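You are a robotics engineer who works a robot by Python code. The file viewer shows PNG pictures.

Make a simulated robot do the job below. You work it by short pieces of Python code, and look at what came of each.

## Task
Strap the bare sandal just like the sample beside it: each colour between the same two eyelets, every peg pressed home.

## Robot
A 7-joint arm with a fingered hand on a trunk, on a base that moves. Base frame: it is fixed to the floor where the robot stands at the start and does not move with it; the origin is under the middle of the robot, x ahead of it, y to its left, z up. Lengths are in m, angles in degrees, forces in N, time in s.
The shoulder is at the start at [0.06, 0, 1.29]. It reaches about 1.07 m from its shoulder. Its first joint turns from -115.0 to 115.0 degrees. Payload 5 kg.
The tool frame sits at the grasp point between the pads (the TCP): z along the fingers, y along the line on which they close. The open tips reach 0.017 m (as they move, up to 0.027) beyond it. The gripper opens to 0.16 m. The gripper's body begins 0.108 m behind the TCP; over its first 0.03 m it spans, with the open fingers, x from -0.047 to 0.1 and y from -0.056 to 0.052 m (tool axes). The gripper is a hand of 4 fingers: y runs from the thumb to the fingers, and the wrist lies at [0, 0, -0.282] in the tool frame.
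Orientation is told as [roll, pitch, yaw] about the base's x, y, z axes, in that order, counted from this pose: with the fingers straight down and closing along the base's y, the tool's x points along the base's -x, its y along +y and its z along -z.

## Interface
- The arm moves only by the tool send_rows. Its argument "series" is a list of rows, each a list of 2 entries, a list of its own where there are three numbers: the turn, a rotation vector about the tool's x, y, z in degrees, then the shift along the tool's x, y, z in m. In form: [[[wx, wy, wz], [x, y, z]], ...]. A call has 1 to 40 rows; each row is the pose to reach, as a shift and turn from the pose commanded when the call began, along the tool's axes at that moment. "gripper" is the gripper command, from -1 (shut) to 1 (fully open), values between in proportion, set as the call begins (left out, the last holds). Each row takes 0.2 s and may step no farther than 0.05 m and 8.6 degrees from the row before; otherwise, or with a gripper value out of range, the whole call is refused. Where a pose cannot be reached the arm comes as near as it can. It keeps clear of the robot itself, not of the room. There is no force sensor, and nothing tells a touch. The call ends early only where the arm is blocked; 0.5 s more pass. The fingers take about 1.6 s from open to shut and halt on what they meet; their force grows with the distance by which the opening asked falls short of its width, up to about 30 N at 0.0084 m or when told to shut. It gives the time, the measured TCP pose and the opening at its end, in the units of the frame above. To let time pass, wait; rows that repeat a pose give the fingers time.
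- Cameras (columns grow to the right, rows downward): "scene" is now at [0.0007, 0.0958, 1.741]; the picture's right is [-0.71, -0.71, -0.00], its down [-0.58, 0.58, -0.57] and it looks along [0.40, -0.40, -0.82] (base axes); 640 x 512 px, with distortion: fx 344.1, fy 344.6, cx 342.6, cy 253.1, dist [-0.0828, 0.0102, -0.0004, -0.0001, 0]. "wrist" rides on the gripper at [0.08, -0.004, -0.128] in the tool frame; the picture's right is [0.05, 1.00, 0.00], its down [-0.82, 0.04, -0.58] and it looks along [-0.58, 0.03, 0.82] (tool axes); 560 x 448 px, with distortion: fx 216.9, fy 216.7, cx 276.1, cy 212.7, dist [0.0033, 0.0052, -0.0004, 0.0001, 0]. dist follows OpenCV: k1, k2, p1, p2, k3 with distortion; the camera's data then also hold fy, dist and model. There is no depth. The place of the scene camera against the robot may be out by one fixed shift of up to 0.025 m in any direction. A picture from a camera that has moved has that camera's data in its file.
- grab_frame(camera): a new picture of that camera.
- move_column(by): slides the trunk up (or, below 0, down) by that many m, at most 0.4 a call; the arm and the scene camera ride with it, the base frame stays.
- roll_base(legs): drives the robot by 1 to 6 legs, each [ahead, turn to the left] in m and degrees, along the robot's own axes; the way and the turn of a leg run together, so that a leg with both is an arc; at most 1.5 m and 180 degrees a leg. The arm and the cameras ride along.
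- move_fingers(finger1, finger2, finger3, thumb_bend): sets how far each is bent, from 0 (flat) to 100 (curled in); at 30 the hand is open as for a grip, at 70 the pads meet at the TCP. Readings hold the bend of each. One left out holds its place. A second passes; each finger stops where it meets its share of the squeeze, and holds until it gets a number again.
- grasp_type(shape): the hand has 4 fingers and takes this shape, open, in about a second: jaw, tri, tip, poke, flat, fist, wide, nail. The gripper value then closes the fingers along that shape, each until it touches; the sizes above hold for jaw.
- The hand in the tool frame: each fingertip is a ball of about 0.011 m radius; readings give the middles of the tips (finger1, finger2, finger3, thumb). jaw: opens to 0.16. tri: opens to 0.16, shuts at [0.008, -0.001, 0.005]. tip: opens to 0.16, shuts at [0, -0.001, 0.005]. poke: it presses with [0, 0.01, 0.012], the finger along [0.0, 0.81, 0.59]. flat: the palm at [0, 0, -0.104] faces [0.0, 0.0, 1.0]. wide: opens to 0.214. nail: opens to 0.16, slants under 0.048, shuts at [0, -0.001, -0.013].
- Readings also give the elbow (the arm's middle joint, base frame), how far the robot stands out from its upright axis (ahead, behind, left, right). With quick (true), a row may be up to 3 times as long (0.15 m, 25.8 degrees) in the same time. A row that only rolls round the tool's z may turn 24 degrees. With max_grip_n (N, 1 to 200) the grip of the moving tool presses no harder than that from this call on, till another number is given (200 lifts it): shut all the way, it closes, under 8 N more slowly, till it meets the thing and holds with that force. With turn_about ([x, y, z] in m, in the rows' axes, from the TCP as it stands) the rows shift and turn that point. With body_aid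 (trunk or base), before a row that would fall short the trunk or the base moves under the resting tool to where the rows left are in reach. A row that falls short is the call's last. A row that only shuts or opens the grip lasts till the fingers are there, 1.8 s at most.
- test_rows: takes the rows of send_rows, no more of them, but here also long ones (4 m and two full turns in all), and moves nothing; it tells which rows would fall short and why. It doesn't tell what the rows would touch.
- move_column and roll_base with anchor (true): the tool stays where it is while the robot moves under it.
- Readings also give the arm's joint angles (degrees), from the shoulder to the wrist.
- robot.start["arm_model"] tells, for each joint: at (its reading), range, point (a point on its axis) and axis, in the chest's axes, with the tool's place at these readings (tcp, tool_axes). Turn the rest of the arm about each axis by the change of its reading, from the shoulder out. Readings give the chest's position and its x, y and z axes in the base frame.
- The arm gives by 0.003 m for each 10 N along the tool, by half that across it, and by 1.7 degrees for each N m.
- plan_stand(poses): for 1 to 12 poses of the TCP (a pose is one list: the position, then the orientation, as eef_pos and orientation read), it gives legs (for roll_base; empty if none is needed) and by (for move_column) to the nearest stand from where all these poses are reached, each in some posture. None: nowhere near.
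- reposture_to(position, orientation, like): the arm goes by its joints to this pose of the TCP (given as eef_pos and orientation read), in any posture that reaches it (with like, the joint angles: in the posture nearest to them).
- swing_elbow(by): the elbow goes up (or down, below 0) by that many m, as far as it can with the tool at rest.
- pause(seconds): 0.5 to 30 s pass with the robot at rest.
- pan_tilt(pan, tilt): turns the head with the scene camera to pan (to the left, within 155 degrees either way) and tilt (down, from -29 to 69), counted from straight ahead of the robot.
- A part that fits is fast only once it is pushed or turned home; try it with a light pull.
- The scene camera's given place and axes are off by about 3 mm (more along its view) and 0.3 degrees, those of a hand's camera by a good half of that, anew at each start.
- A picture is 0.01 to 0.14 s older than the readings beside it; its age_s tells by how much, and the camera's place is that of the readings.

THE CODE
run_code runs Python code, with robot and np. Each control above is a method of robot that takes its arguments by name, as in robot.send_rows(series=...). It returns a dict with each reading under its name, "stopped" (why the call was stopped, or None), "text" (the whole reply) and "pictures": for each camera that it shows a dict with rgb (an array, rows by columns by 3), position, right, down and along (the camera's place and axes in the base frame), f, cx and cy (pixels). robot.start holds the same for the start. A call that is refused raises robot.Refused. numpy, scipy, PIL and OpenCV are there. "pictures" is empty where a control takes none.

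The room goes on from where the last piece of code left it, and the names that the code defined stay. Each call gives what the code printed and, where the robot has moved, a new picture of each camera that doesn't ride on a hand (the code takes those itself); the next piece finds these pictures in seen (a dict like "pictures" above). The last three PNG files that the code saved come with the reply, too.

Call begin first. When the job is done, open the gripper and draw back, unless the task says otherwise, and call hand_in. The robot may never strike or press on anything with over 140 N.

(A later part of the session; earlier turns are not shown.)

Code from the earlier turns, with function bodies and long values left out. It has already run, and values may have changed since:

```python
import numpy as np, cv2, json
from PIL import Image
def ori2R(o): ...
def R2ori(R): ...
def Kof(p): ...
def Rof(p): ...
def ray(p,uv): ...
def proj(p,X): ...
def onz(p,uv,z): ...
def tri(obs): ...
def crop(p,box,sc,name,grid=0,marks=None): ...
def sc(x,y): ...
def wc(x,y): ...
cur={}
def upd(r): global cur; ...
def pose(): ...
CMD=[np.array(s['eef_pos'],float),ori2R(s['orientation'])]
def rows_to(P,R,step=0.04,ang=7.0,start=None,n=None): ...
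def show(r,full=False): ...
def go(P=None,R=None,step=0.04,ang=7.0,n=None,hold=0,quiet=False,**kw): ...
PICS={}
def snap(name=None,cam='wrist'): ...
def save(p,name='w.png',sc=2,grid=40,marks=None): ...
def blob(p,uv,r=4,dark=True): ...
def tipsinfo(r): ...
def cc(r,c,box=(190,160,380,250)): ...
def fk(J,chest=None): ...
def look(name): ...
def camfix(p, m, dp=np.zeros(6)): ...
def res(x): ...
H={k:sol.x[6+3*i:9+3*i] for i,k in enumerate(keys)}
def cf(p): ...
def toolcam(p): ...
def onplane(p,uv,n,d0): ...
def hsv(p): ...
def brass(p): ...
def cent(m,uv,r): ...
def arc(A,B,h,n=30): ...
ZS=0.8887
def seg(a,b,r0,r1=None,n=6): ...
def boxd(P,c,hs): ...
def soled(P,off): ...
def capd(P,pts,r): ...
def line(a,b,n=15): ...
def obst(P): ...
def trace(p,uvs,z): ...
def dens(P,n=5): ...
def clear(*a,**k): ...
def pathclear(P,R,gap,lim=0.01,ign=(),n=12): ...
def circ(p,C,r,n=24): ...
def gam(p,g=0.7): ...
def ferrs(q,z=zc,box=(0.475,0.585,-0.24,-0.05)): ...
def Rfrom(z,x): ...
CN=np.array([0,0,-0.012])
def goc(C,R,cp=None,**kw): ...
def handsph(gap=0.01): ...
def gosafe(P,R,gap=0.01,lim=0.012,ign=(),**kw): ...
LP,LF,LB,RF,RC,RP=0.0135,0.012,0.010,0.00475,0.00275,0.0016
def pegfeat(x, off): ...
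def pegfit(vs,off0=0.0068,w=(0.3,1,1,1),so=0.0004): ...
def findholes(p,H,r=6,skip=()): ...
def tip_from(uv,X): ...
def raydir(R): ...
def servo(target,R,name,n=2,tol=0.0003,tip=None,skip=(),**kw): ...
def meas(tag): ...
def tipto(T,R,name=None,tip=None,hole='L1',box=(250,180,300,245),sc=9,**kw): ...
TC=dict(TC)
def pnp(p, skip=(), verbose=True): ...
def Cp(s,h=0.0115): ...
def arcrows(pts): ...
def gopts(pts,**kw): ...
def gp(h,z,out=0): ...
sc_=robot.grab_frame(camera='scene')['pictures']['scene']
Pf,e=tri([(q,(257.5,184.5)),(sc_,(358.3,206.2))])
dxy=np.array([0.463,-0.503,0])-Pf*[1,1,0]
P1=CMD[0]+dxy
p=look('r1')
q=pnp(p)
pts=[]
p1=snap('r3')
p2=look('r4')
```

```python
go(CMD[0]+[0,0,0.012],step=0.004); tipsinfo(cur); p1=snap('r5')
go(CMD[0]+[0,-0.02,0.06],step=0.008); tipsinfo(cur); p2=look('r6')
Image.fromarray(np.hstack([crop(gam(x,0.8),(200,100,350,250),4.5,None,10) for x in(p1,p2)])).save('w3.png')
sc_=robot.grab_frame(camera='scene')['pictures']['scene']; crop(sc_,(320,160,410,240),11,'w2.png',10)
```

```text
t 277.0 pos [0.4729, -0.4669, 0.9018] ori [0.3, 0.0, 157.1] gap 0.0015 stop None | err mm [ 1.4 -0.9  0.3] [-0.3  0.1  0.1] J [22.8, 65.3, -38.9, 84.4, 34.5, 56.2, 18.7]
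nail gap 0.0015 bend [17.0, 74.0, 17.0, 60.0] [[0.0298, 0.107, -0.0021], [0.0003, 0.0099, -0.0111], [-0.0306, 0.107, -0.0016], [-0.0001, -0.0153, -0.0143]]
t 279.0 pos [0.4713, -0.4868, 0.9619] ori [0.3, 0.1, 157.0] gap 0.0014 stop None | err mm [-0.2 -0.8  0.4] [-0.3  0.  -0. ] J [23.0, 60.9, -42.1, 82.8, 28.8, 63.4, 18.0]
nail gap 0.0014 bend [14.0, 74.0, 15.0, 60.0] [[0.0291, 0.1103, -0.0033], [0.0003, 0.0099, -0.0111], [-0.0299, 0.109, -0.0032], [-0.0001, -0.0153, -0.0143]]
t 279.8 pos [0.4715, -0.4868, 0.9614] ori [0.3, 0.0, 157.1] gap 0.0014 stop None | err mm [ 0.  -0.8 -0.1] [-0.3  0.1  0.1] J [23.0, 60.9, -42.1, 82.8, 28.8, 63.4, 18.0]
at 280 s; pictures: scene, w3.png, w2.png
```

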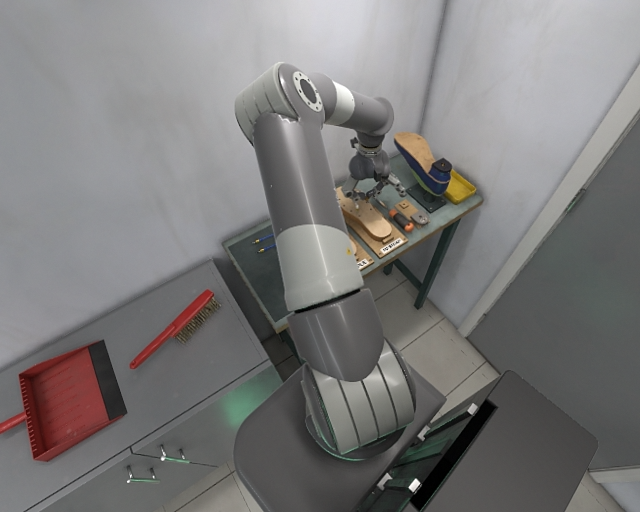

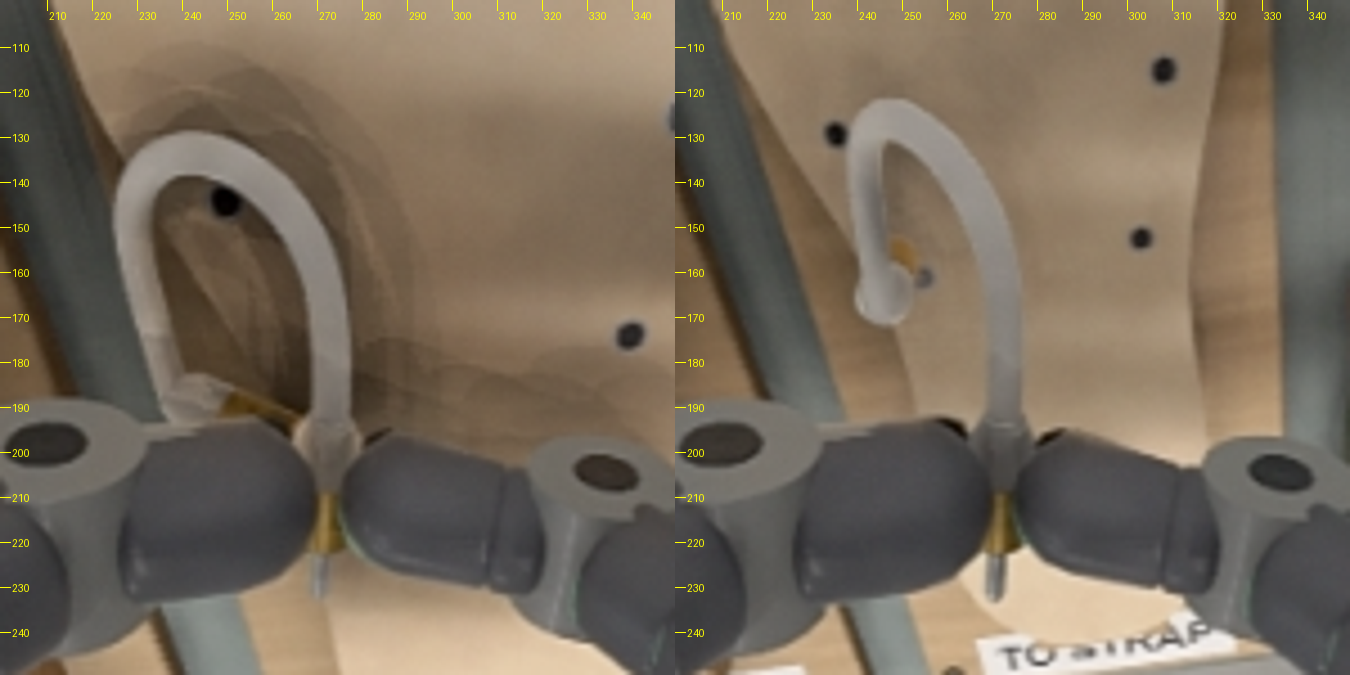

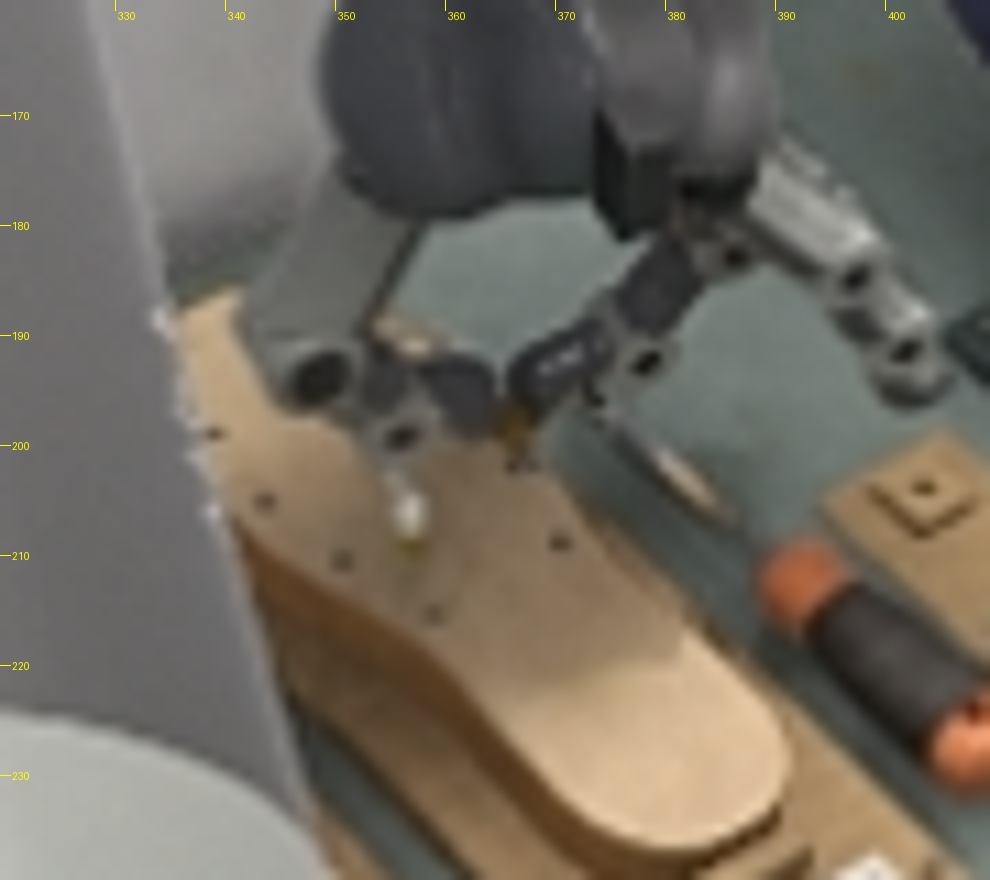

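```python
for C in ([0.50,-0.50,ZS+0.0125],[0.51,-0.505,ZS+0.0125]):
  for yaw,pt in ((90,-25),(90,-30),(97,-30)):
    R=ori2R([0,pt,yaw]); print(C,yaw,pt,clear(np.array(C)-R@CN,R,0.003,0.02))
R=ori2R([0,-30,90]); print(robot.test_rows(series=rows_to(np.array([0.50,-0.50,ZS+0.0125])-R@CN,R,n=1))['text'])
gosafe([0.52,-0.50,0.965],[0,0,92],0.003,ang=4); p=look('r7'); save(p)
```

```text
[0.5, -0.5, 0.9012] 90 -25 [(0.6, 'f1', 'sole'), (0.9, 'th', 'sole'), (1.5, 'f3', 'sole'), (1.8, 'f1', 'boards'), (2.0, 'f2', 'sole'), (9.5, 'f1', 'bench'), (14.9, 'f1', 'handle')]
[0.5, -0.5, 0.9012] 90 -30 [(-1.6, 'f1', 'sole'), (0.1, 'f1', 'boards'), (0.9, 'th', 'sole'), (2.0, 'f2', 'sole'), (4.4, 'f3', 'sole'), (7.8, 'f1', 'bench'), (14.9, 'f1', 'handle')]
[0.5, -0.5, 0.9012] 97 -30 [(0.1, 'f1', 'boards'), (0.9, 'th', 'sole'), (2.0, 'f2', 'sole'), (3.0, 'f1', 'handle'), (4.4, 'f3', 'sole'), (7.8, 'f1', 'bench'), (9.8, 'f1', 'sole')]
[0.51, -0.505, 0.9012] 90 -25 [(0.9, 'th', 'sole'), (1.5, 'f3', 'sole'), (1.8, 'f1', 'boards'), (2.0, 'f2', 'sole'), (4.1, 'f1', 'sole'), (9.5, 'f1', 'bench'), (12.1, 'f1', 'handle')]
[0.51, -0.505, 0.9012] 90 -30 [(0.1, 'f1', 'boards'), (0.9, 'th', 'sole'), (1.9, 'f1', 'sole'), (2.0, 'f2', 'sole'), (4.4, 'f3', 'sole'), (7.8, 'f1', 'bench'), (12.0, 'f1', 'handle')]
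[0.51, -0.505, 0.9012] 97 -30 [(0.1, 'f1', 'boards'), (0.5, 'f1', 'handle'), (0.9, 'th', 'sole'), (2.0, 'f2', 'sole'), (4.4, 'f3', 'sole'), (7.8, 'f1', 'bench'), (13.4, 'f1', 'sole')]
would fall short: row 1 (row 1: the arm is stretched; short by 0.003 m and 2.0 degrees; the last pose is in reach with the trunk moved by -0.05 m; with body_aid the robot looks for a place from which the rows are in reach)
fingertips at the last pose, as now bent (base frame): [[0.391, -0.521, 0.878], [0.491, -0.499, 0.9], [0.392, -0.469, 0.908], [0.516, -0.501, 0.903]]
t 283.6 pos [0.5206, -0.4988, 0.9658] ori [-0.1, -0.1, 92.0] gap 0.0015 stop None | err mm [0.6 1.2 0.8] [ 0.1 -0.1 -0. ] J [17.7, 72.8, -57.2, 71.2, 38.7, 78.8, 77.9]
t 284.4 pos [0.5204, -0.4987, 0.9657] ori [-0.1, -0.1, 92.1] gap 0.0014 stop None | err mm [0.4 1.3 0.7] [ 0.1 -0.1  0.1] J [17.8, 72.8, -57.1, 71.2, 38.7, 78.7, 77.8]
at 284 s; pictures: scene, w.png
```

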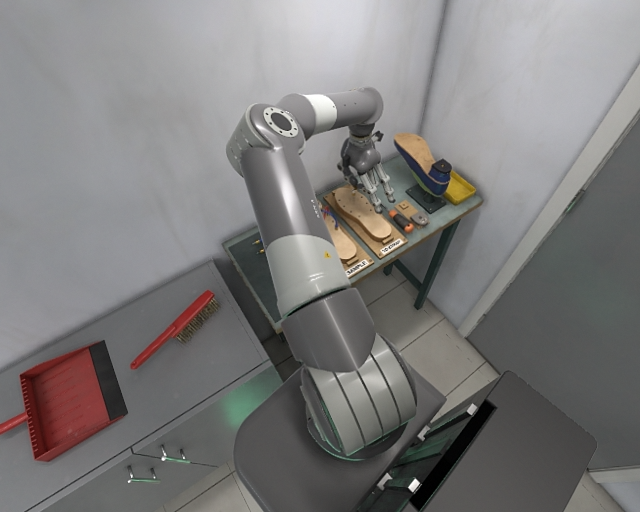

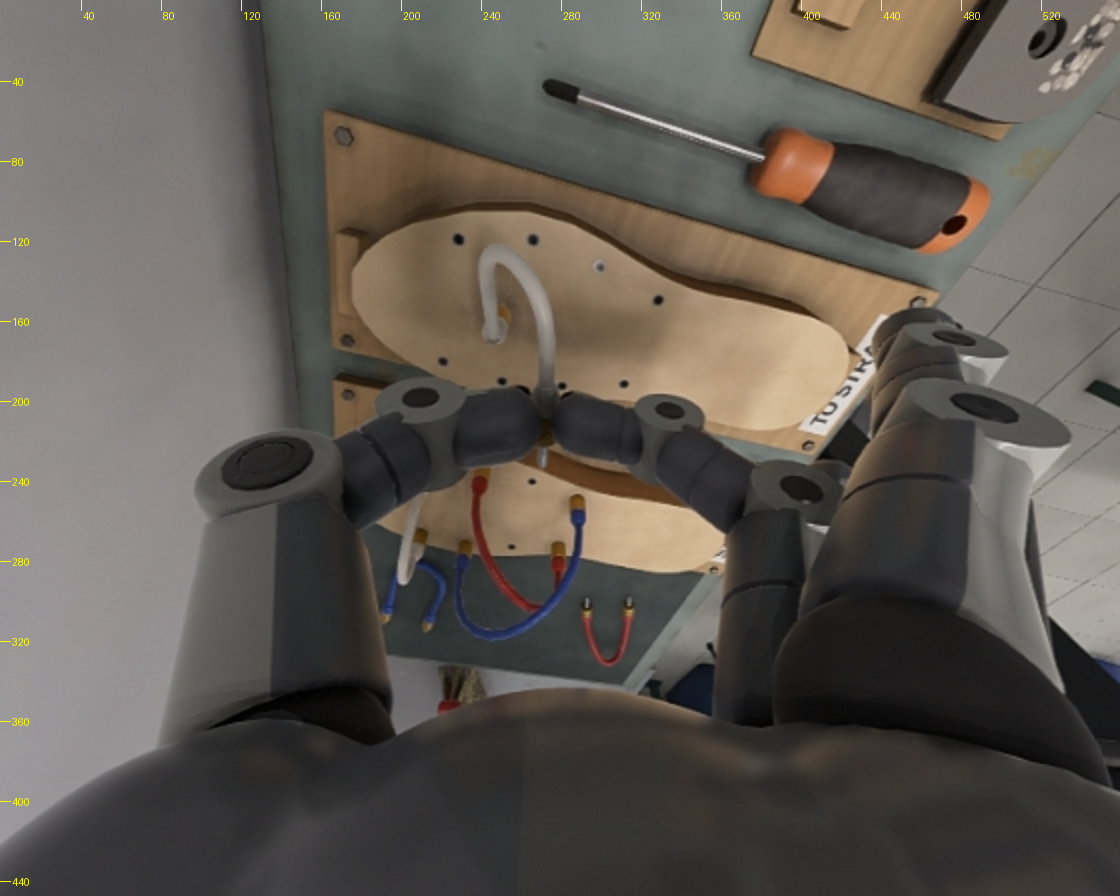

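```python
r=upd(robot.move_column(by=-0.10,anchor=True)); show(r); print(r['chest position'])
print('cmd',CMD[0])
go([0.552,-0.502,0.958],[0,0,92],step=0.006); p0=look('s0')
go([0.548,-0.502,0.935],step=0.004); p1=snap('s1')
go([0.507,-0.502,0.897],step=0.004); p2=look('s2')
Image.fromarray(np.hstack([crop(gam(x,0.8),(160,100,310,250),3.2,None,10) for x in(p0,p1,p2)])).save('w3.png')
```

```text
t 286.4 pos [0.5206, -0.5013, 0.9657] ori [-0.1, 0.0, 92.1] gap 0.0014 stop None | err mm [ 0.6 -1.3  0.7] [ 0.  -0.1  0.1] J [16.6, 65.0, -60.8, 70.8, 29.9, 87.6, 76.4]
[0.0002, -0.0011, 1.1904]
cmd [ 0.52  -0.5    0.965]
t 288.2 pos [0.5537, -0.5011, 0.958] ori [0.0, -0.1, 92.1] gap 0.0014 stop None | err mm [1.7 0.9 0. ] [0.1 0.  0.1] J [18.1, 68.1, -60.0, 63.5, 29.5, 90.1, 80.0]
t 289.1 pos [0.5523, -0.5017, 0.9589] ori [-0.1, -0.1, 92.1] gap 0.0014 stop None | err mm [0.3 0.3 0.9] [ 0.1 -0.1  0.1] J [18.1, 68.0, -60.0, 63.7, 29.6, 90.0, 80.0]
t 290.8 pos [0.55, -0.5019, 0.9335] ori [-0.1, -0.1, 92.1] gap 0.0013 stop None | err mm [ 2.   0.1 -1.5] [ 0.1 -0.1  0.1] J [18.1, 69.3, -59.2, 64.9, 31.5, 87.3, 80.0]
t 293.8 pos [0.5085, -0.5016, 0.8968] ori [-0.2, -0.1, 92.1] gap 0.0012 stop None | err mm [ 1.5  0.4 -0.2] [ 0.1 -0.2  0.1] J [17.6, 69.0, -57.6, 73.7, 35.8, 80.0, 76.3]
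t 294.4 pos [0.5086, -0.5015, 0.8969] ori [-0.1, -0.1, 92.1] gap 0.0012 stop None | err mm [ 1.6  0.5 -0.1] [ 0.1 -0.1  0.1] J [17.6, 69.0, -57.6, 73.7, 35.8, 80.0, 76.4]
at 294 s; pictures: scene, w3.png
```

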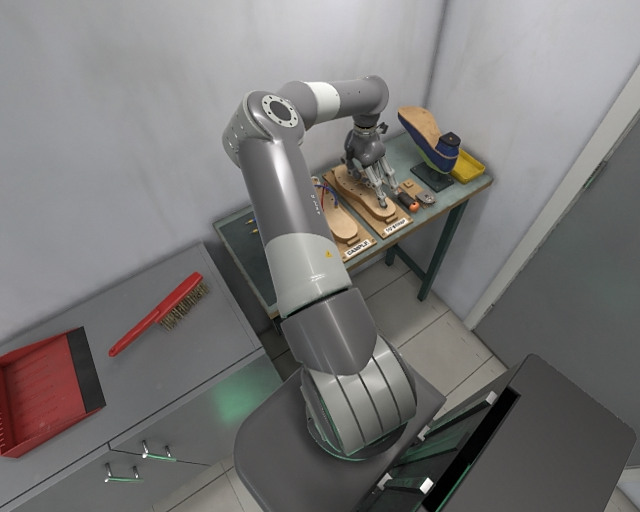

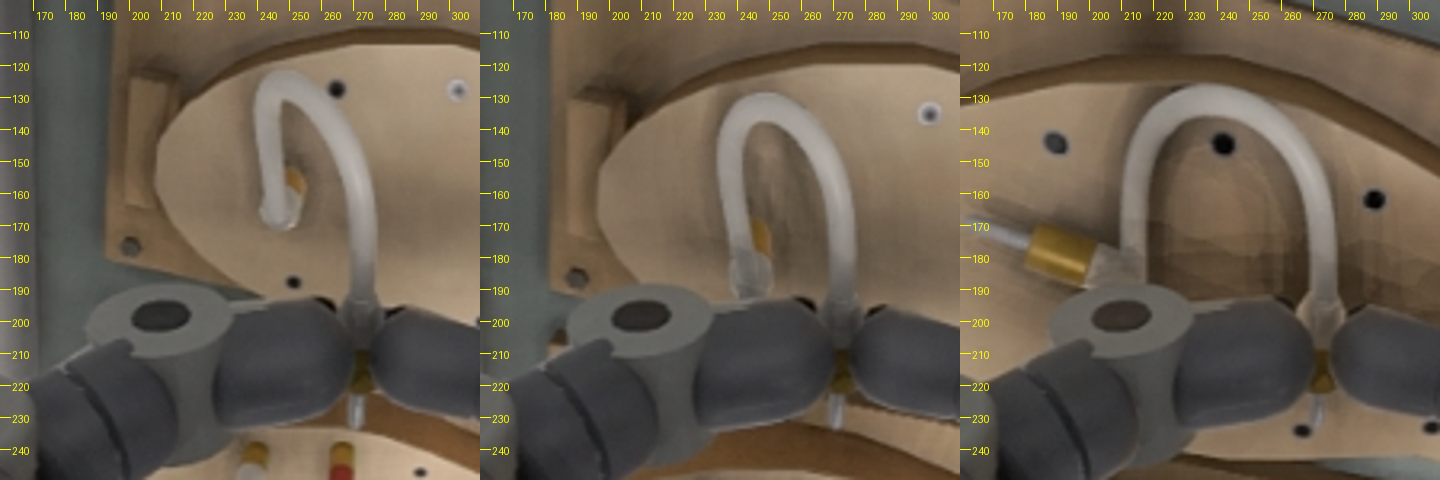

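```python
Cs=np.array([0.507,-0.503,ZS+0.0127])
goc(Cs,[0,0,92],step=0.004)
goc(Cs,[0,-29,92],ang=2.5,max_grip_n=1.5,hold=3); tipsinfo(cur); p0=look('s3')
go(max_grip_n=5,hold=4); p1=snap('s4'); tipsinfo(cur)
goc(Cs+[0.01,0,0.04],[0,-29,92],step=0.008)
goc(Cs+[0.02,0,0.085],[0,10,100],step=0.008,ang=5); p2=look('s5'); tipsinfo(cur)
Image.fromarray(np.hstack([crop(gam(x,0.7),(180,110,310,250),3.6,None,10) for x in(p0,p1,p2)])).save('w3.png')
Image.fromarray(np.hstack([crop(gam(PICS[x],0.6),(255,185,290,240),14,None,5) for x in('s4','s5')])).save('w2.png')
```

```text
t 295.3 pos [0.5073, -0.5028, 0.8911] ori [0.4, -0.1, 92.0] gap 0.0012 stop None | err mm [0.3 0.2 1.7] [0.1 0.4 0. ] J [18.0, 70.0, -57.5, 72.6, 35.6, 80.3, 77.0]
t 298.6 pos [0.5069, -0.497, 0.8923] ori [-0.1, -28.7, 92.1] gap 0.0021 stop None | err mm [0.1 0.2 1.4] [-0.3 -0.1  0.1] J [45.9, 85.4, -45.8, 23.8, 11.1, 131.3, 67.2]
nail gap 0.0021 bend [8.0, 74.0, 8.0, 86.0] [[0.0305, 0.1183, -0.0084], [-0.0005, 0.0111, -0.0107], [-0.0303, 0.1168, -0.0091], [0.0, -0.015, -0.0134]]
t 299.3 pos [0.5068, -0.497, 0.8922] ori [-0.1, -28.7, 92.1] gap 0.0021 stop None | err mm [0.  0.2 1.3] [-0.3 -0.1  0.1] J [45.9, 85.4, -45.8, 23.8, 11.1, 131.3, 67.2]
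t 300.4 pos [0.5067, -0.4971, 0.8923] ori [-0.1, -28.7, 92.1] gap 0.0016 stop None | err mm [-0.1  0.1  1.4] [-0.3 -0.1  0.1] J [45.9, 85.4, -45.8, 23.8, 11.1, 131.3, 67.2]
nail gap 0.0016 bend [21.0, 74.0, 19.0, 60.0] [[0.0303, 0.1018, 0.0012], [0.0002, 0.0102, -0.0111], [-0.0301, 0.1049, -0.0001], [0.0001, -0.0156, -0.0143]]
t 302.0 pos [0.5177, -0.4965, 0.9306] ori [0.0, -28.8, 92.1] gap 0.0017 stop None | err mm [ 0.9  0.7 -0.3] [-0.2 -0.   0.1] J [47.7, 85.0, -46.3, 16.6, 6.6, 139.5, 66.0]
t 305.1 pos [0.5273, -0.5051, 0.9734] ori [0.0, 10.0, 100.1] gap 0.0013 stop None | err mm [-0.1 -0.  -1.2] [0.  0.  0.1] J [10.8, 60.7, -60.0, 79.4, 32.9, 70.8, 75.2]
t 305.7 pos [0.5274, -0.5049, 0.9733] ori [0.0, 10.0, 100.1] gap 0.0013 stop None | err mm [ 0.   0.2 -1.3] [0.  0.  0.1] J [10.8, 60.7, -60.0, 79.4, 32.9, 70.8, 75.2]
nail gap 0.0013 bend [23.0, 74.0, 19.0, 86.0] [[0.0298, 0.0998, 0.0022], [-0.0009, 0.0101, -0.0115], [-0.0293, 0.1037, -0.0004], [-0.0003, -0.0147, -0.0132]]
at 306 s; pictures: scene, w3.png, w2.png
```

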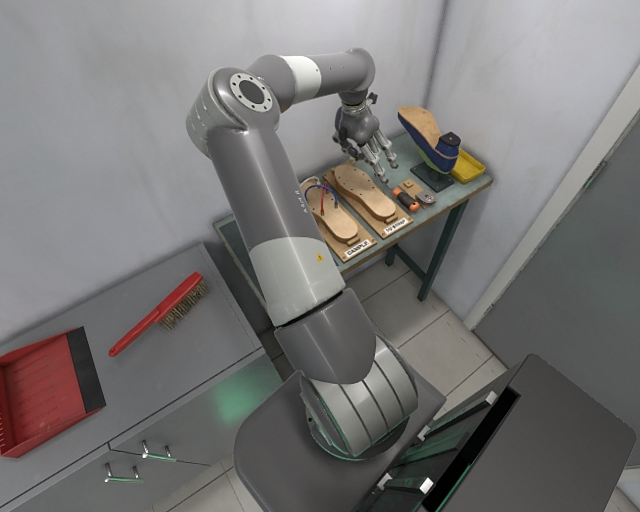

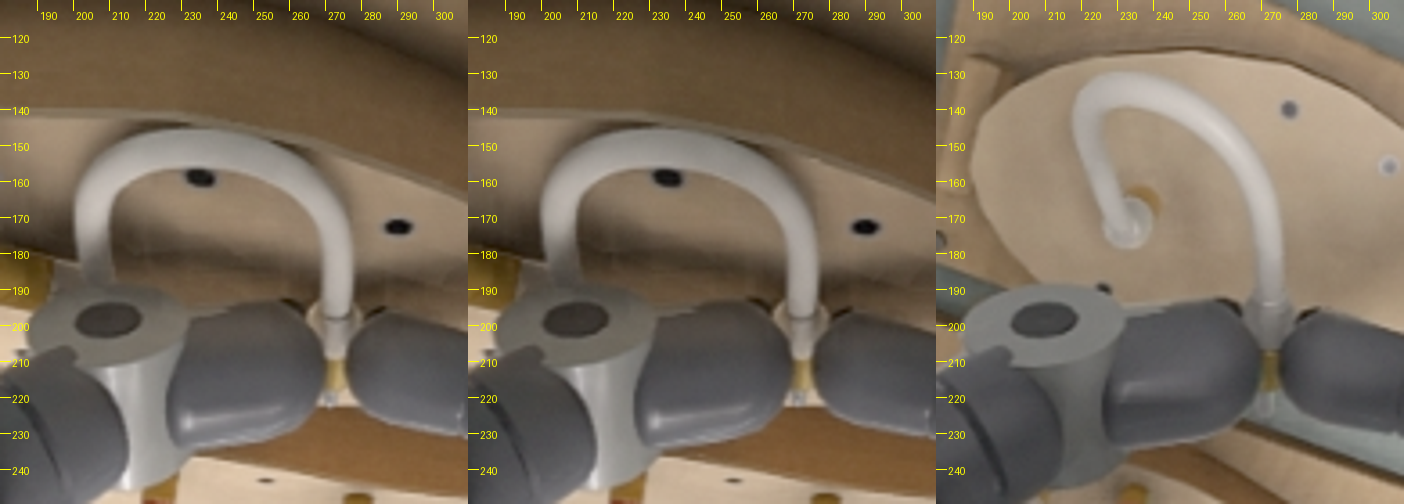

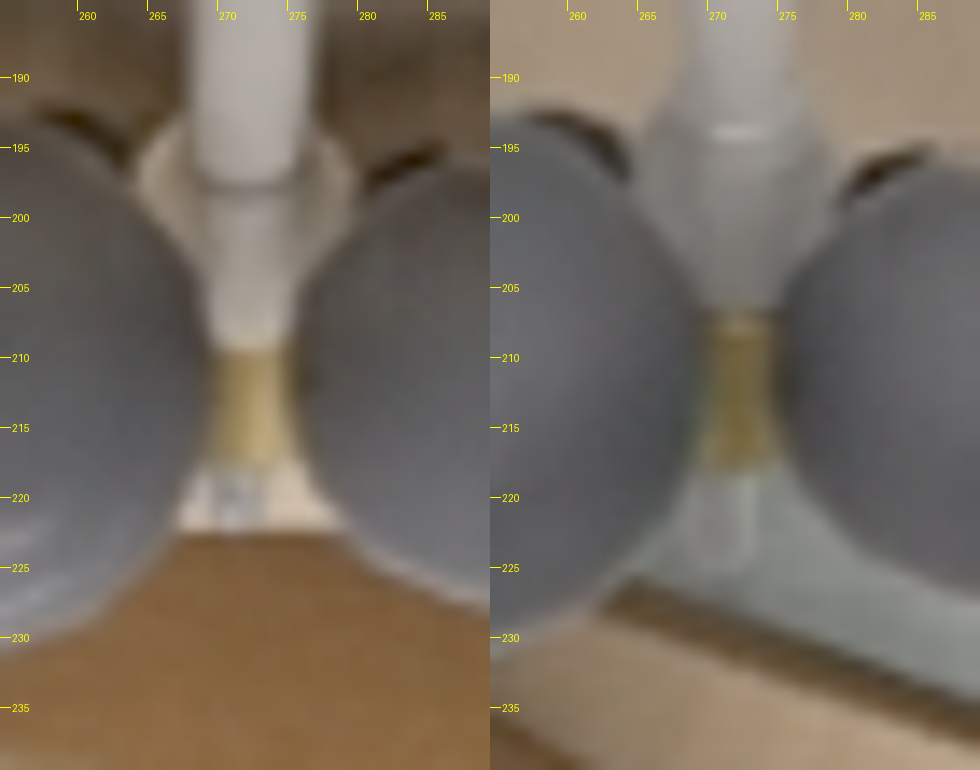

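```python
B,a=pegfit([194.5,206.8,218.3,225.6]); t0=tip_from((271.0,223.3),B+a*(LP-RP)); o,dd=ray(TC,(271.0,223.3)); TIP=t0+dd*0.0014; print(TIP)
gosafe([0.53,-0.50,1.0],[0,30,150],0.003,ang=5)
Ri=ori2R([0,73,188])
print(robot.test_rows(series=rows_to(H['R1']-[0,0,0.01]-Ri@TIP,Ri,n=1))['text'])
gosafe(H['R1']+[0,0,0.03]-Ri@TIP,Ri,0.003,ang=4)
p=look('t0'); save(p); q=pnp(p)
sc_=robot.grab_frame(camera='scene')['pictures']['scene']; crop(sc_,(300,120,420,210),9,'w3.png',10)
crop(gam(p,0.6),(255,185,290,240),14,'w2.png',5)
```

```text
pivot 14.5 s 10.9 off 6.8 res [-0.8  0.   0.1 -0.1]
[-0.02127459 -0.00208885  0.00092957]
t 308.3 pos [0.5308, -0.5002, 0.9994] ori [0.0, 30.2, 150.1] gap 0.0013 stop None | err mm [ 0.8 -0.2 -0.6] [-0.1 -0.2  0.1] J [23.5, 38.7, -36.1, 101.5, 58.6, 37.8, 6.8]
every row is in reach
fingertips at the last pose, as now bent (base frame): [[0.594, -0.633, 0.928], [0.56, -0.547, 0.903], [0.575, -0.639, 0.871], [0.554, -0.522, 0.904]]
t 312.8 pos [0.5696, -0.5366, 0.94] ori [0.1, 72.9, -172.0] gap 0.0013 stop None | err mm [ 0.7 -1.4  0.5] [-0.   0.1 -0.1] J [63.3, 64.4, -5.4, 81.1, 72.0, 84.0, -77.6]
t 313.4 pos [0.5696, -0.5366, 0.94] ori [0.1, 72.9, -172.0] gap 0.0013 stop None | err mm [ 0.7 -1.4  0.5] [-0.   0.1 -0.1] J [63.3, 64.4, -5.4, 81.1, 71.9, 84.0, -77.6]
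  pnp ['R3', 'R2', 'R1'] d mm [ 0.17 -0.56 -0.3 ] deg [-0.02 -0.01  0.04] max res 0.03
at 313 s; pictures: scene, w.png, w3.png, w2.png
```

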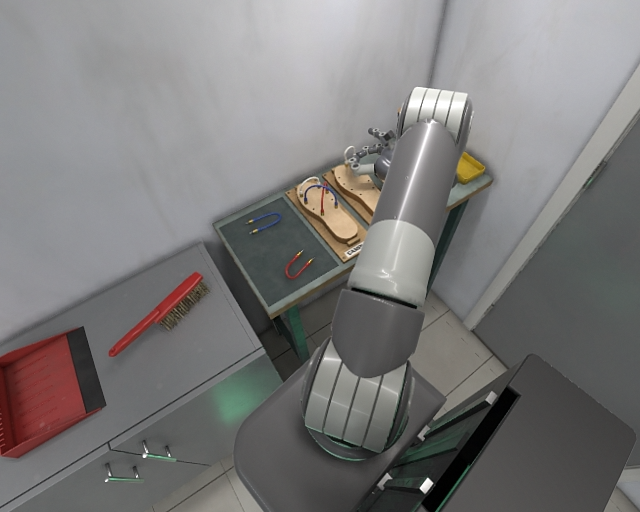

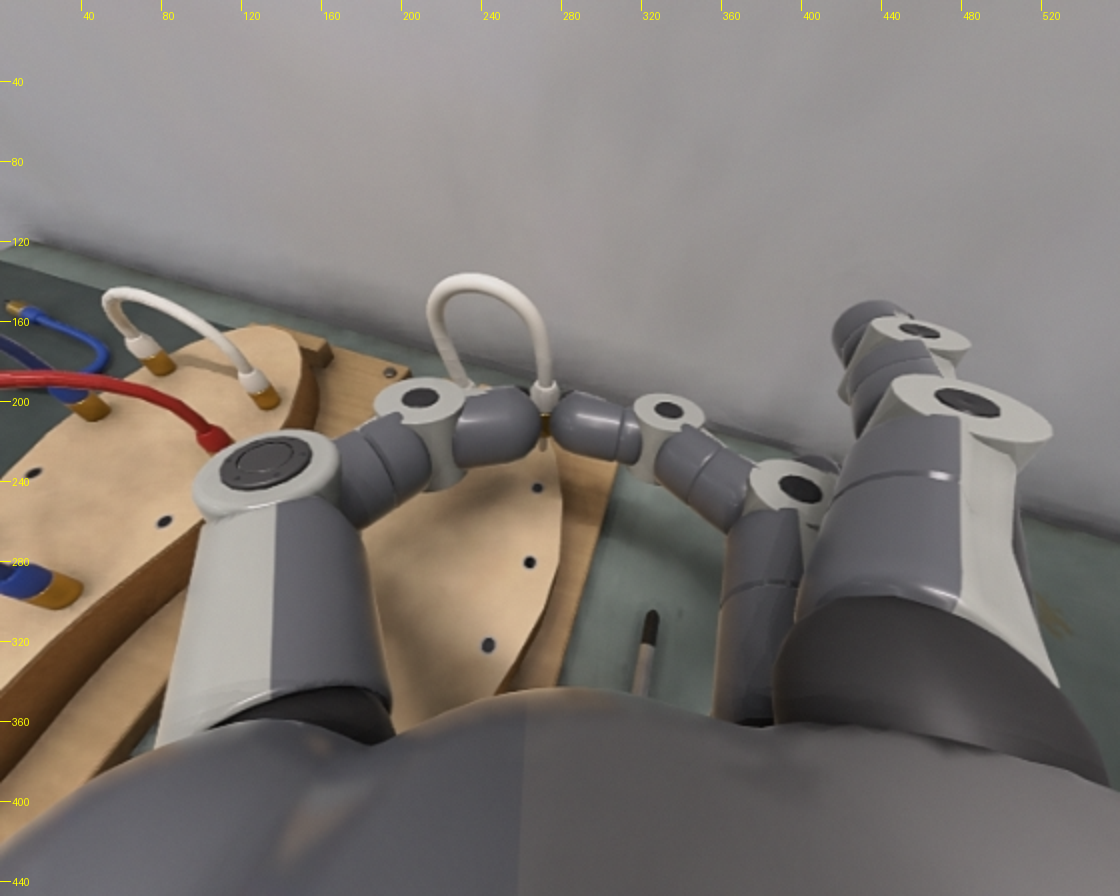

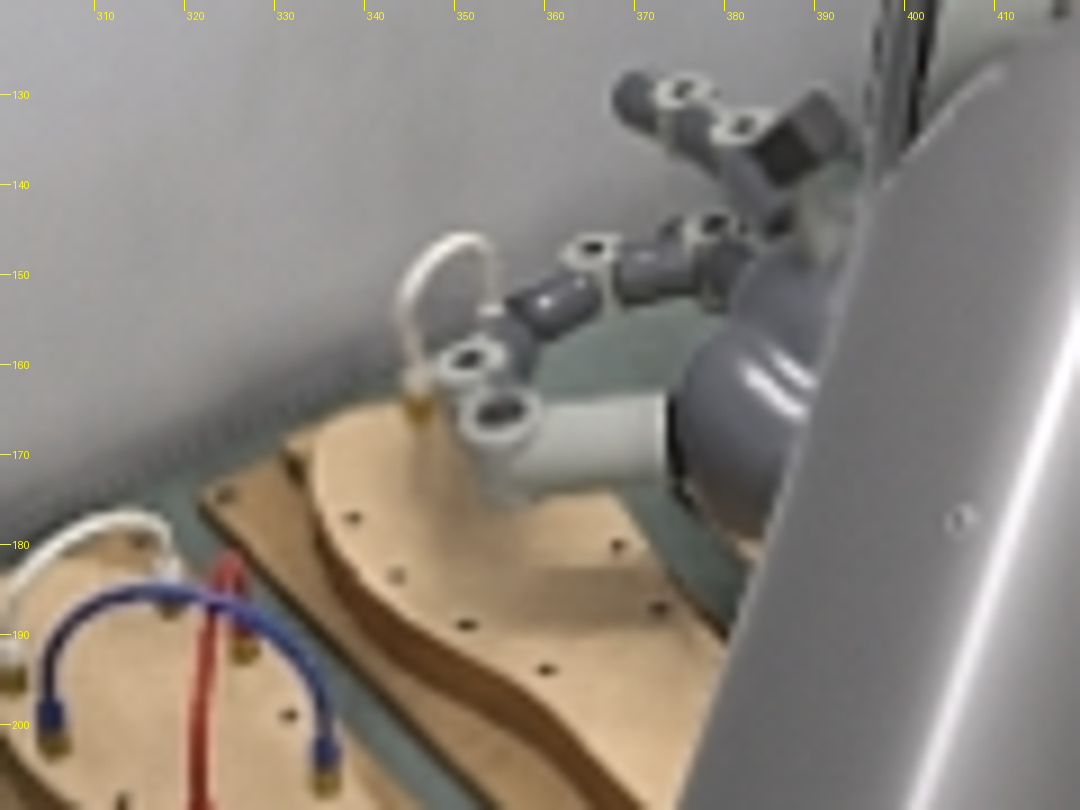

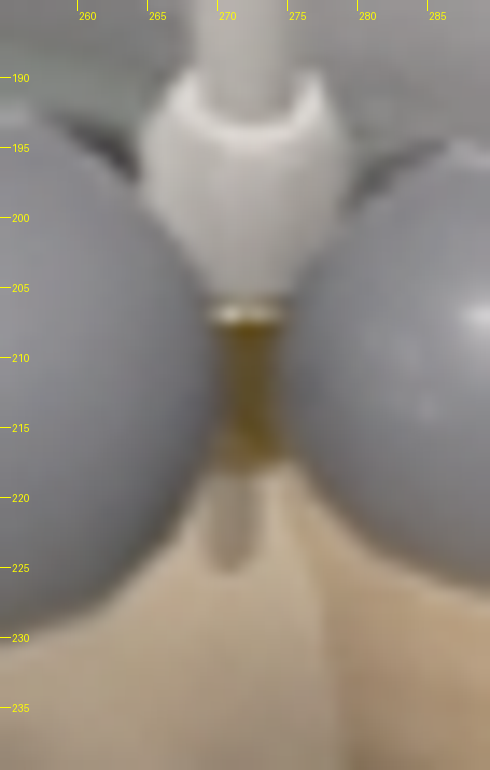

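```python
BI=np.array([0.0004,-0.0010,0.0])
def tipto(T,R,name=None,tip=None,hole='R1',box=(250,180,300,245),sc=9,**kw):
    tip=TIP if tip is None else tip
    go(np.array(T)-R@tip-BI,R,quiet=True,**kw)
    return tiplook(name,tip,hole,box,sc)
def tiplook(name=None,tip=None,hole='R1',box=(250,180,300,245),sc=9):
    tip=TIP if tip is None else tip
    upd(robot.pause(seconds=0.5)); p=snap(name); q=pnp(p,(hole,),verbose=False)
    t=q['P']+q['R']@tip; tc=CMD[0]+CMD[1]@tip
    o=q['position']; hit=o+(t-o)*(ZS-o[2])/(t[2]-o[2])
    print('t',cur['time'],'tip-hole vis',((t-H[hole])*1000).round(1),'cmd',((tc-H[hole])*1000).round(1),'read',((p['tcp'][0]+p['tcp'][1]@tip-H[hole])*1000).round(1),'ray miss',((hit-H[hole])[:2]*1000).round(1),'px',proj(q,H[hole])[0].round(1),'ori',cur['orientation'],'gap',cur['finger_gap'],list(findholes(q,H,4,(hole,))))
    return crop(gam(p,0.6),box,sc,None,5,marks=proj(q,H[hole])),q,t
go(H['R1']+[0.012,0.003,0.02]-Ri@TIP-BI,Ri,step=0.005)
go(H['R1']+[0.008,0.002,0.009]-Ri@TIP-BI,Ri,step=0.003)
i1,q,t=tipto(H['R1']+raydir(Ri)*0.006,Ri,'t1',step=0.003)
i1.save('w2.png'); crop(gam(PICS['t1'],0.8),(180,120,340,300),6,'w3.png',10)
```

```text
t 314.6 pos [0.5797, -0.5317, 0.9292] ori [0.2, 72.9, -171.9] gap 0.0016 stop None | err mm [-0.8 -0.5 -0.3] [-0.1  0.1 -0.1] J [62.5, 65.7, -5.0, 80.2, 73.2, 83.0, -77.6]
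t 316.6 pos [0.5778, -0.5313, 0.9193] ori [0.0, 72.9, -172.1] gap 0.0006 stop None | err mm [1.3 0.9 0.8] [-0.   0.1 -0.1] J [63.0, 66.9, -4.9, 79.7, 73.1, 83.1, -78.5]
t 318.5 tip-hole vis [-4.   0.2  6. ] cmd [-4.6  0.5  6. ] read [-3.4  2.4  6.3] ray miss [0.3 0.7] px [271.8 223.6] ori [0.1, 72.9, -172.0] gap 0.0006 ['R3', 'R2']
at 319 s; pictures: scene, w2.png, w3.png
```

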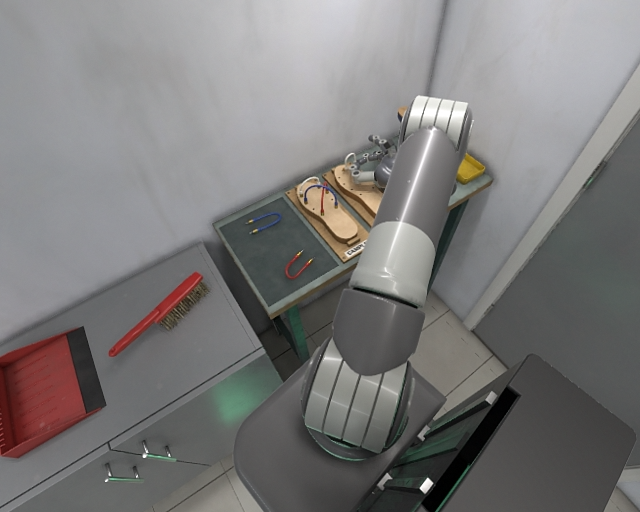

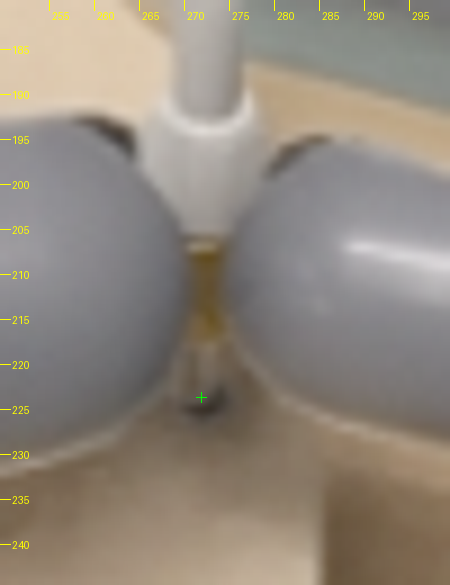

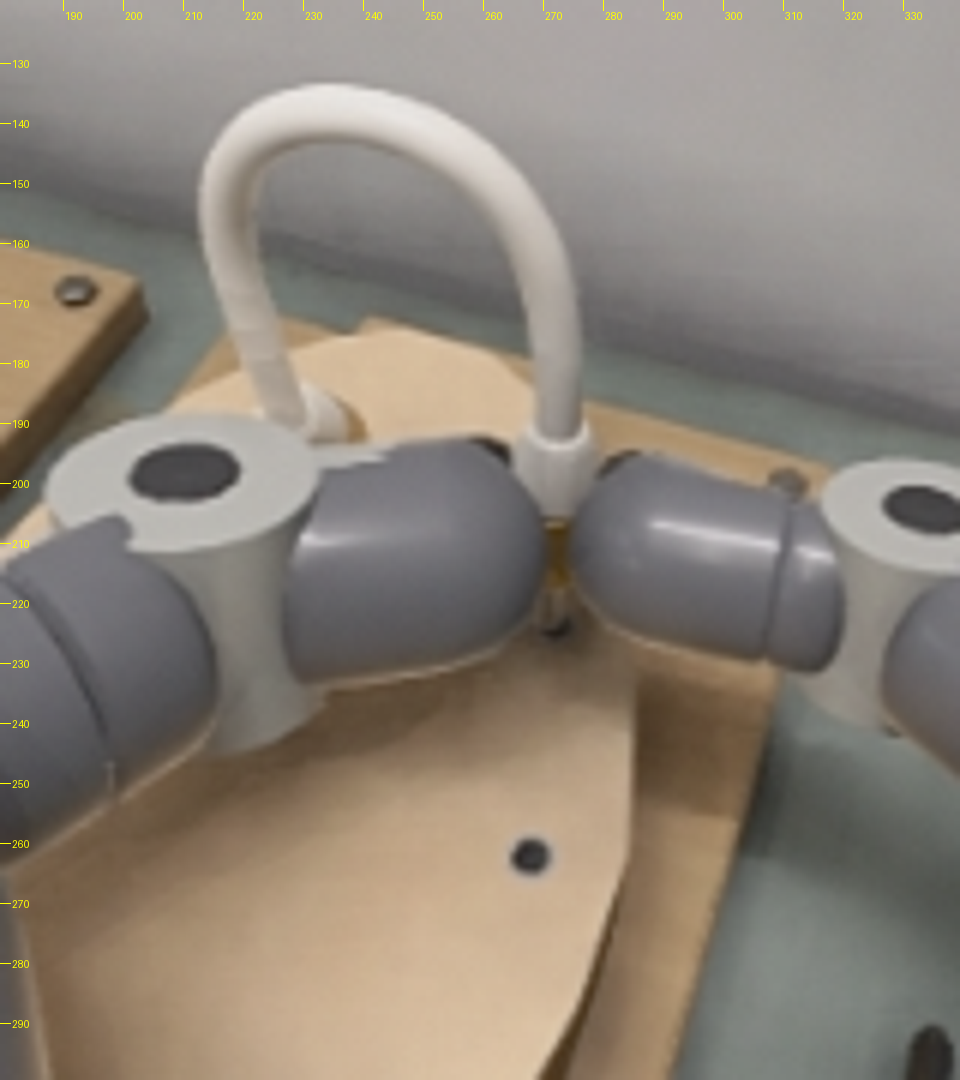

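```python
TIP=tip_from((271.0,222.4),TIP); BI=np.array([0.0005,-0.0005,0.0])
i2,q,t=tipto(H['R1']+[-0.0005,0,0.0024],Ri,'t2',step=0.002,box=(258,195,286,235),sc=20)
i2.save('w2.png')
```

```text
t 320.3 tip-hole vis [-1.  -0.1  2.9] cmd [-1.   0.5  2.4] read [-0.4  0.6  2.7] ray miss [1.1 0.1] px [270.9 223.5] ori [0.1, 72.9, -172.0] gap 0.0005 ['R3', 'R2']
at 320 s; pictures: scene, w2.png
```

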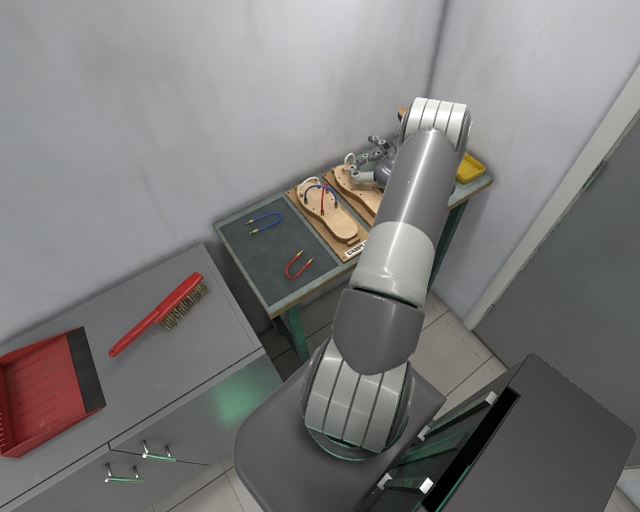

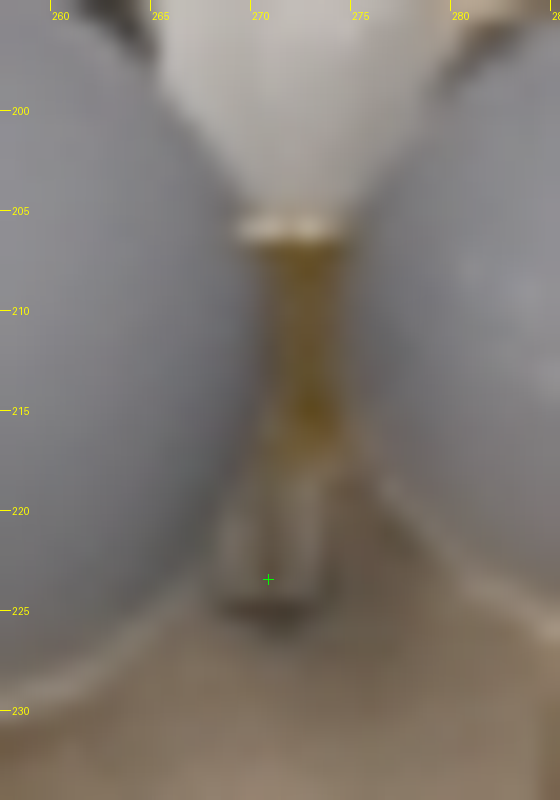

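```python
P0=CMD[0].copy()
gopts([(P0+[0.0009,0.0001,-0.001],Ri),(P0+[0.0009,0.0001,-0.002],Ri),(P0+[0.0009,0.0001,-0.003],Ri),(P0+[0.0009,0.0001,-0.004],Ri)])
i3,q,t=tiplook('t3',box=(258,195,286,235),sc=20); i3.save('w2.png'); crop(gam(PICS['t3'],0.8),(200,120,320,260),6,'w3.png',10)
```

```text
t 321.5 pos [0.5675, -0.5348, 0.9073] ori [0.1, 72.9, -172.0] gap 0.0002 stop None | err mm [-0.7 -0.  -0.2] [-0.   0.1 -0.1] J [63.9, 68.1, -4.8, 79.1, 72.4, 83.8, -79.3]
t 322.2 tip-hole vis [-0.4 -0.2 -1. ] cmd [-0.1  0.6 -1.6] read [-0.7  0.4 -1.5] ray miss [-1.  -0.3] px [270.9 221.1] ori [0.1, 72.9, -172.0] gap 0.0002 ['R3', 'R2']
at 322 s; pictures: scene, w2.png, w3.png
```

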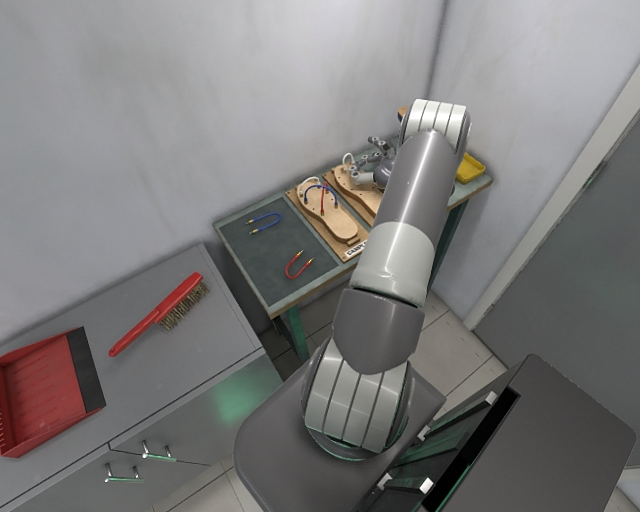

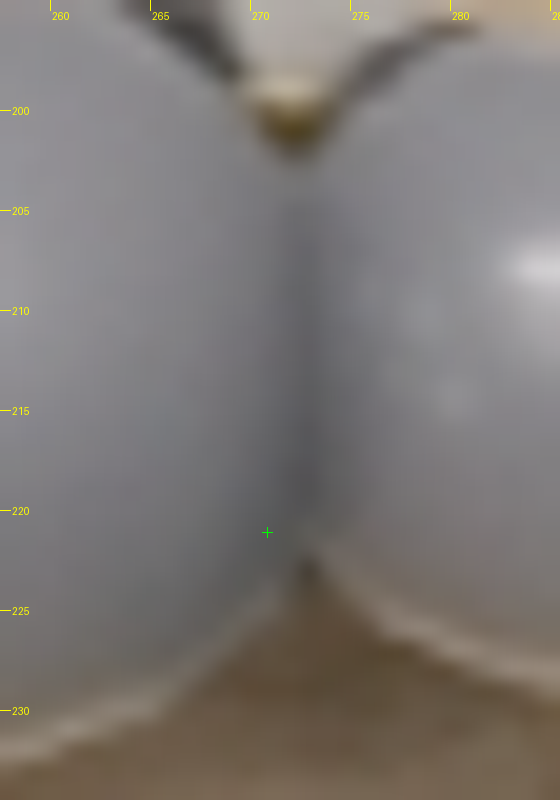

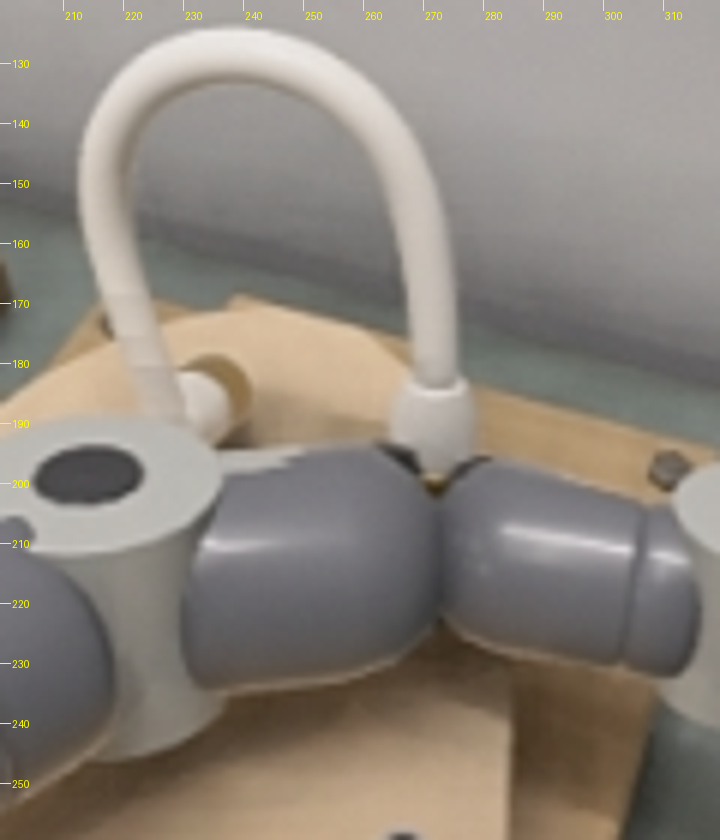

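```python
P0=CMD[0].copy(); fw=np.array([np.cos(np.radians(8)),np.sin(np.radians(8)),0])
gopts([(P0,Ri),(P0+fw*0.006,Ri),(P0+fw*0.013,Ri)],gripper=-0.82,max_grip_n=200)
p=snap('t4'); tipsinfo(cur); crop(gam(p,0.8),(180,120,340,280),6,'w3.png',10,marks=proj(pnp(p,('R1',)),H['R1']))
```

```text
t 323.9 pos [0.581, -0.5328, 0.9074] ori [0.1, 72.9, -172.0] gap 0.014 stop None | err mm [-0.1  0.1 -0.1] [-0.   0.1 -0.1] J [62.9, 68.5, -4.6, 78.2, 73.4, 82.7, -78.4]
nail gap 0.014 bend [1.0, 71.0, 2.0, 57.0] [[0.03, 0.1246, -0.0152], [0.0004, 0.0169, -0.0115], [-0.0295, 0.1227, -0.0126], [0.0004, -0.0204, -0.0143]]
  pnp ['R3', 'R2'] d mm [-0.32 -0.61  0.21] deg [-0.01  0.    0.09] max res 0.04
at 324 s; pictures: scene, w3.png
```

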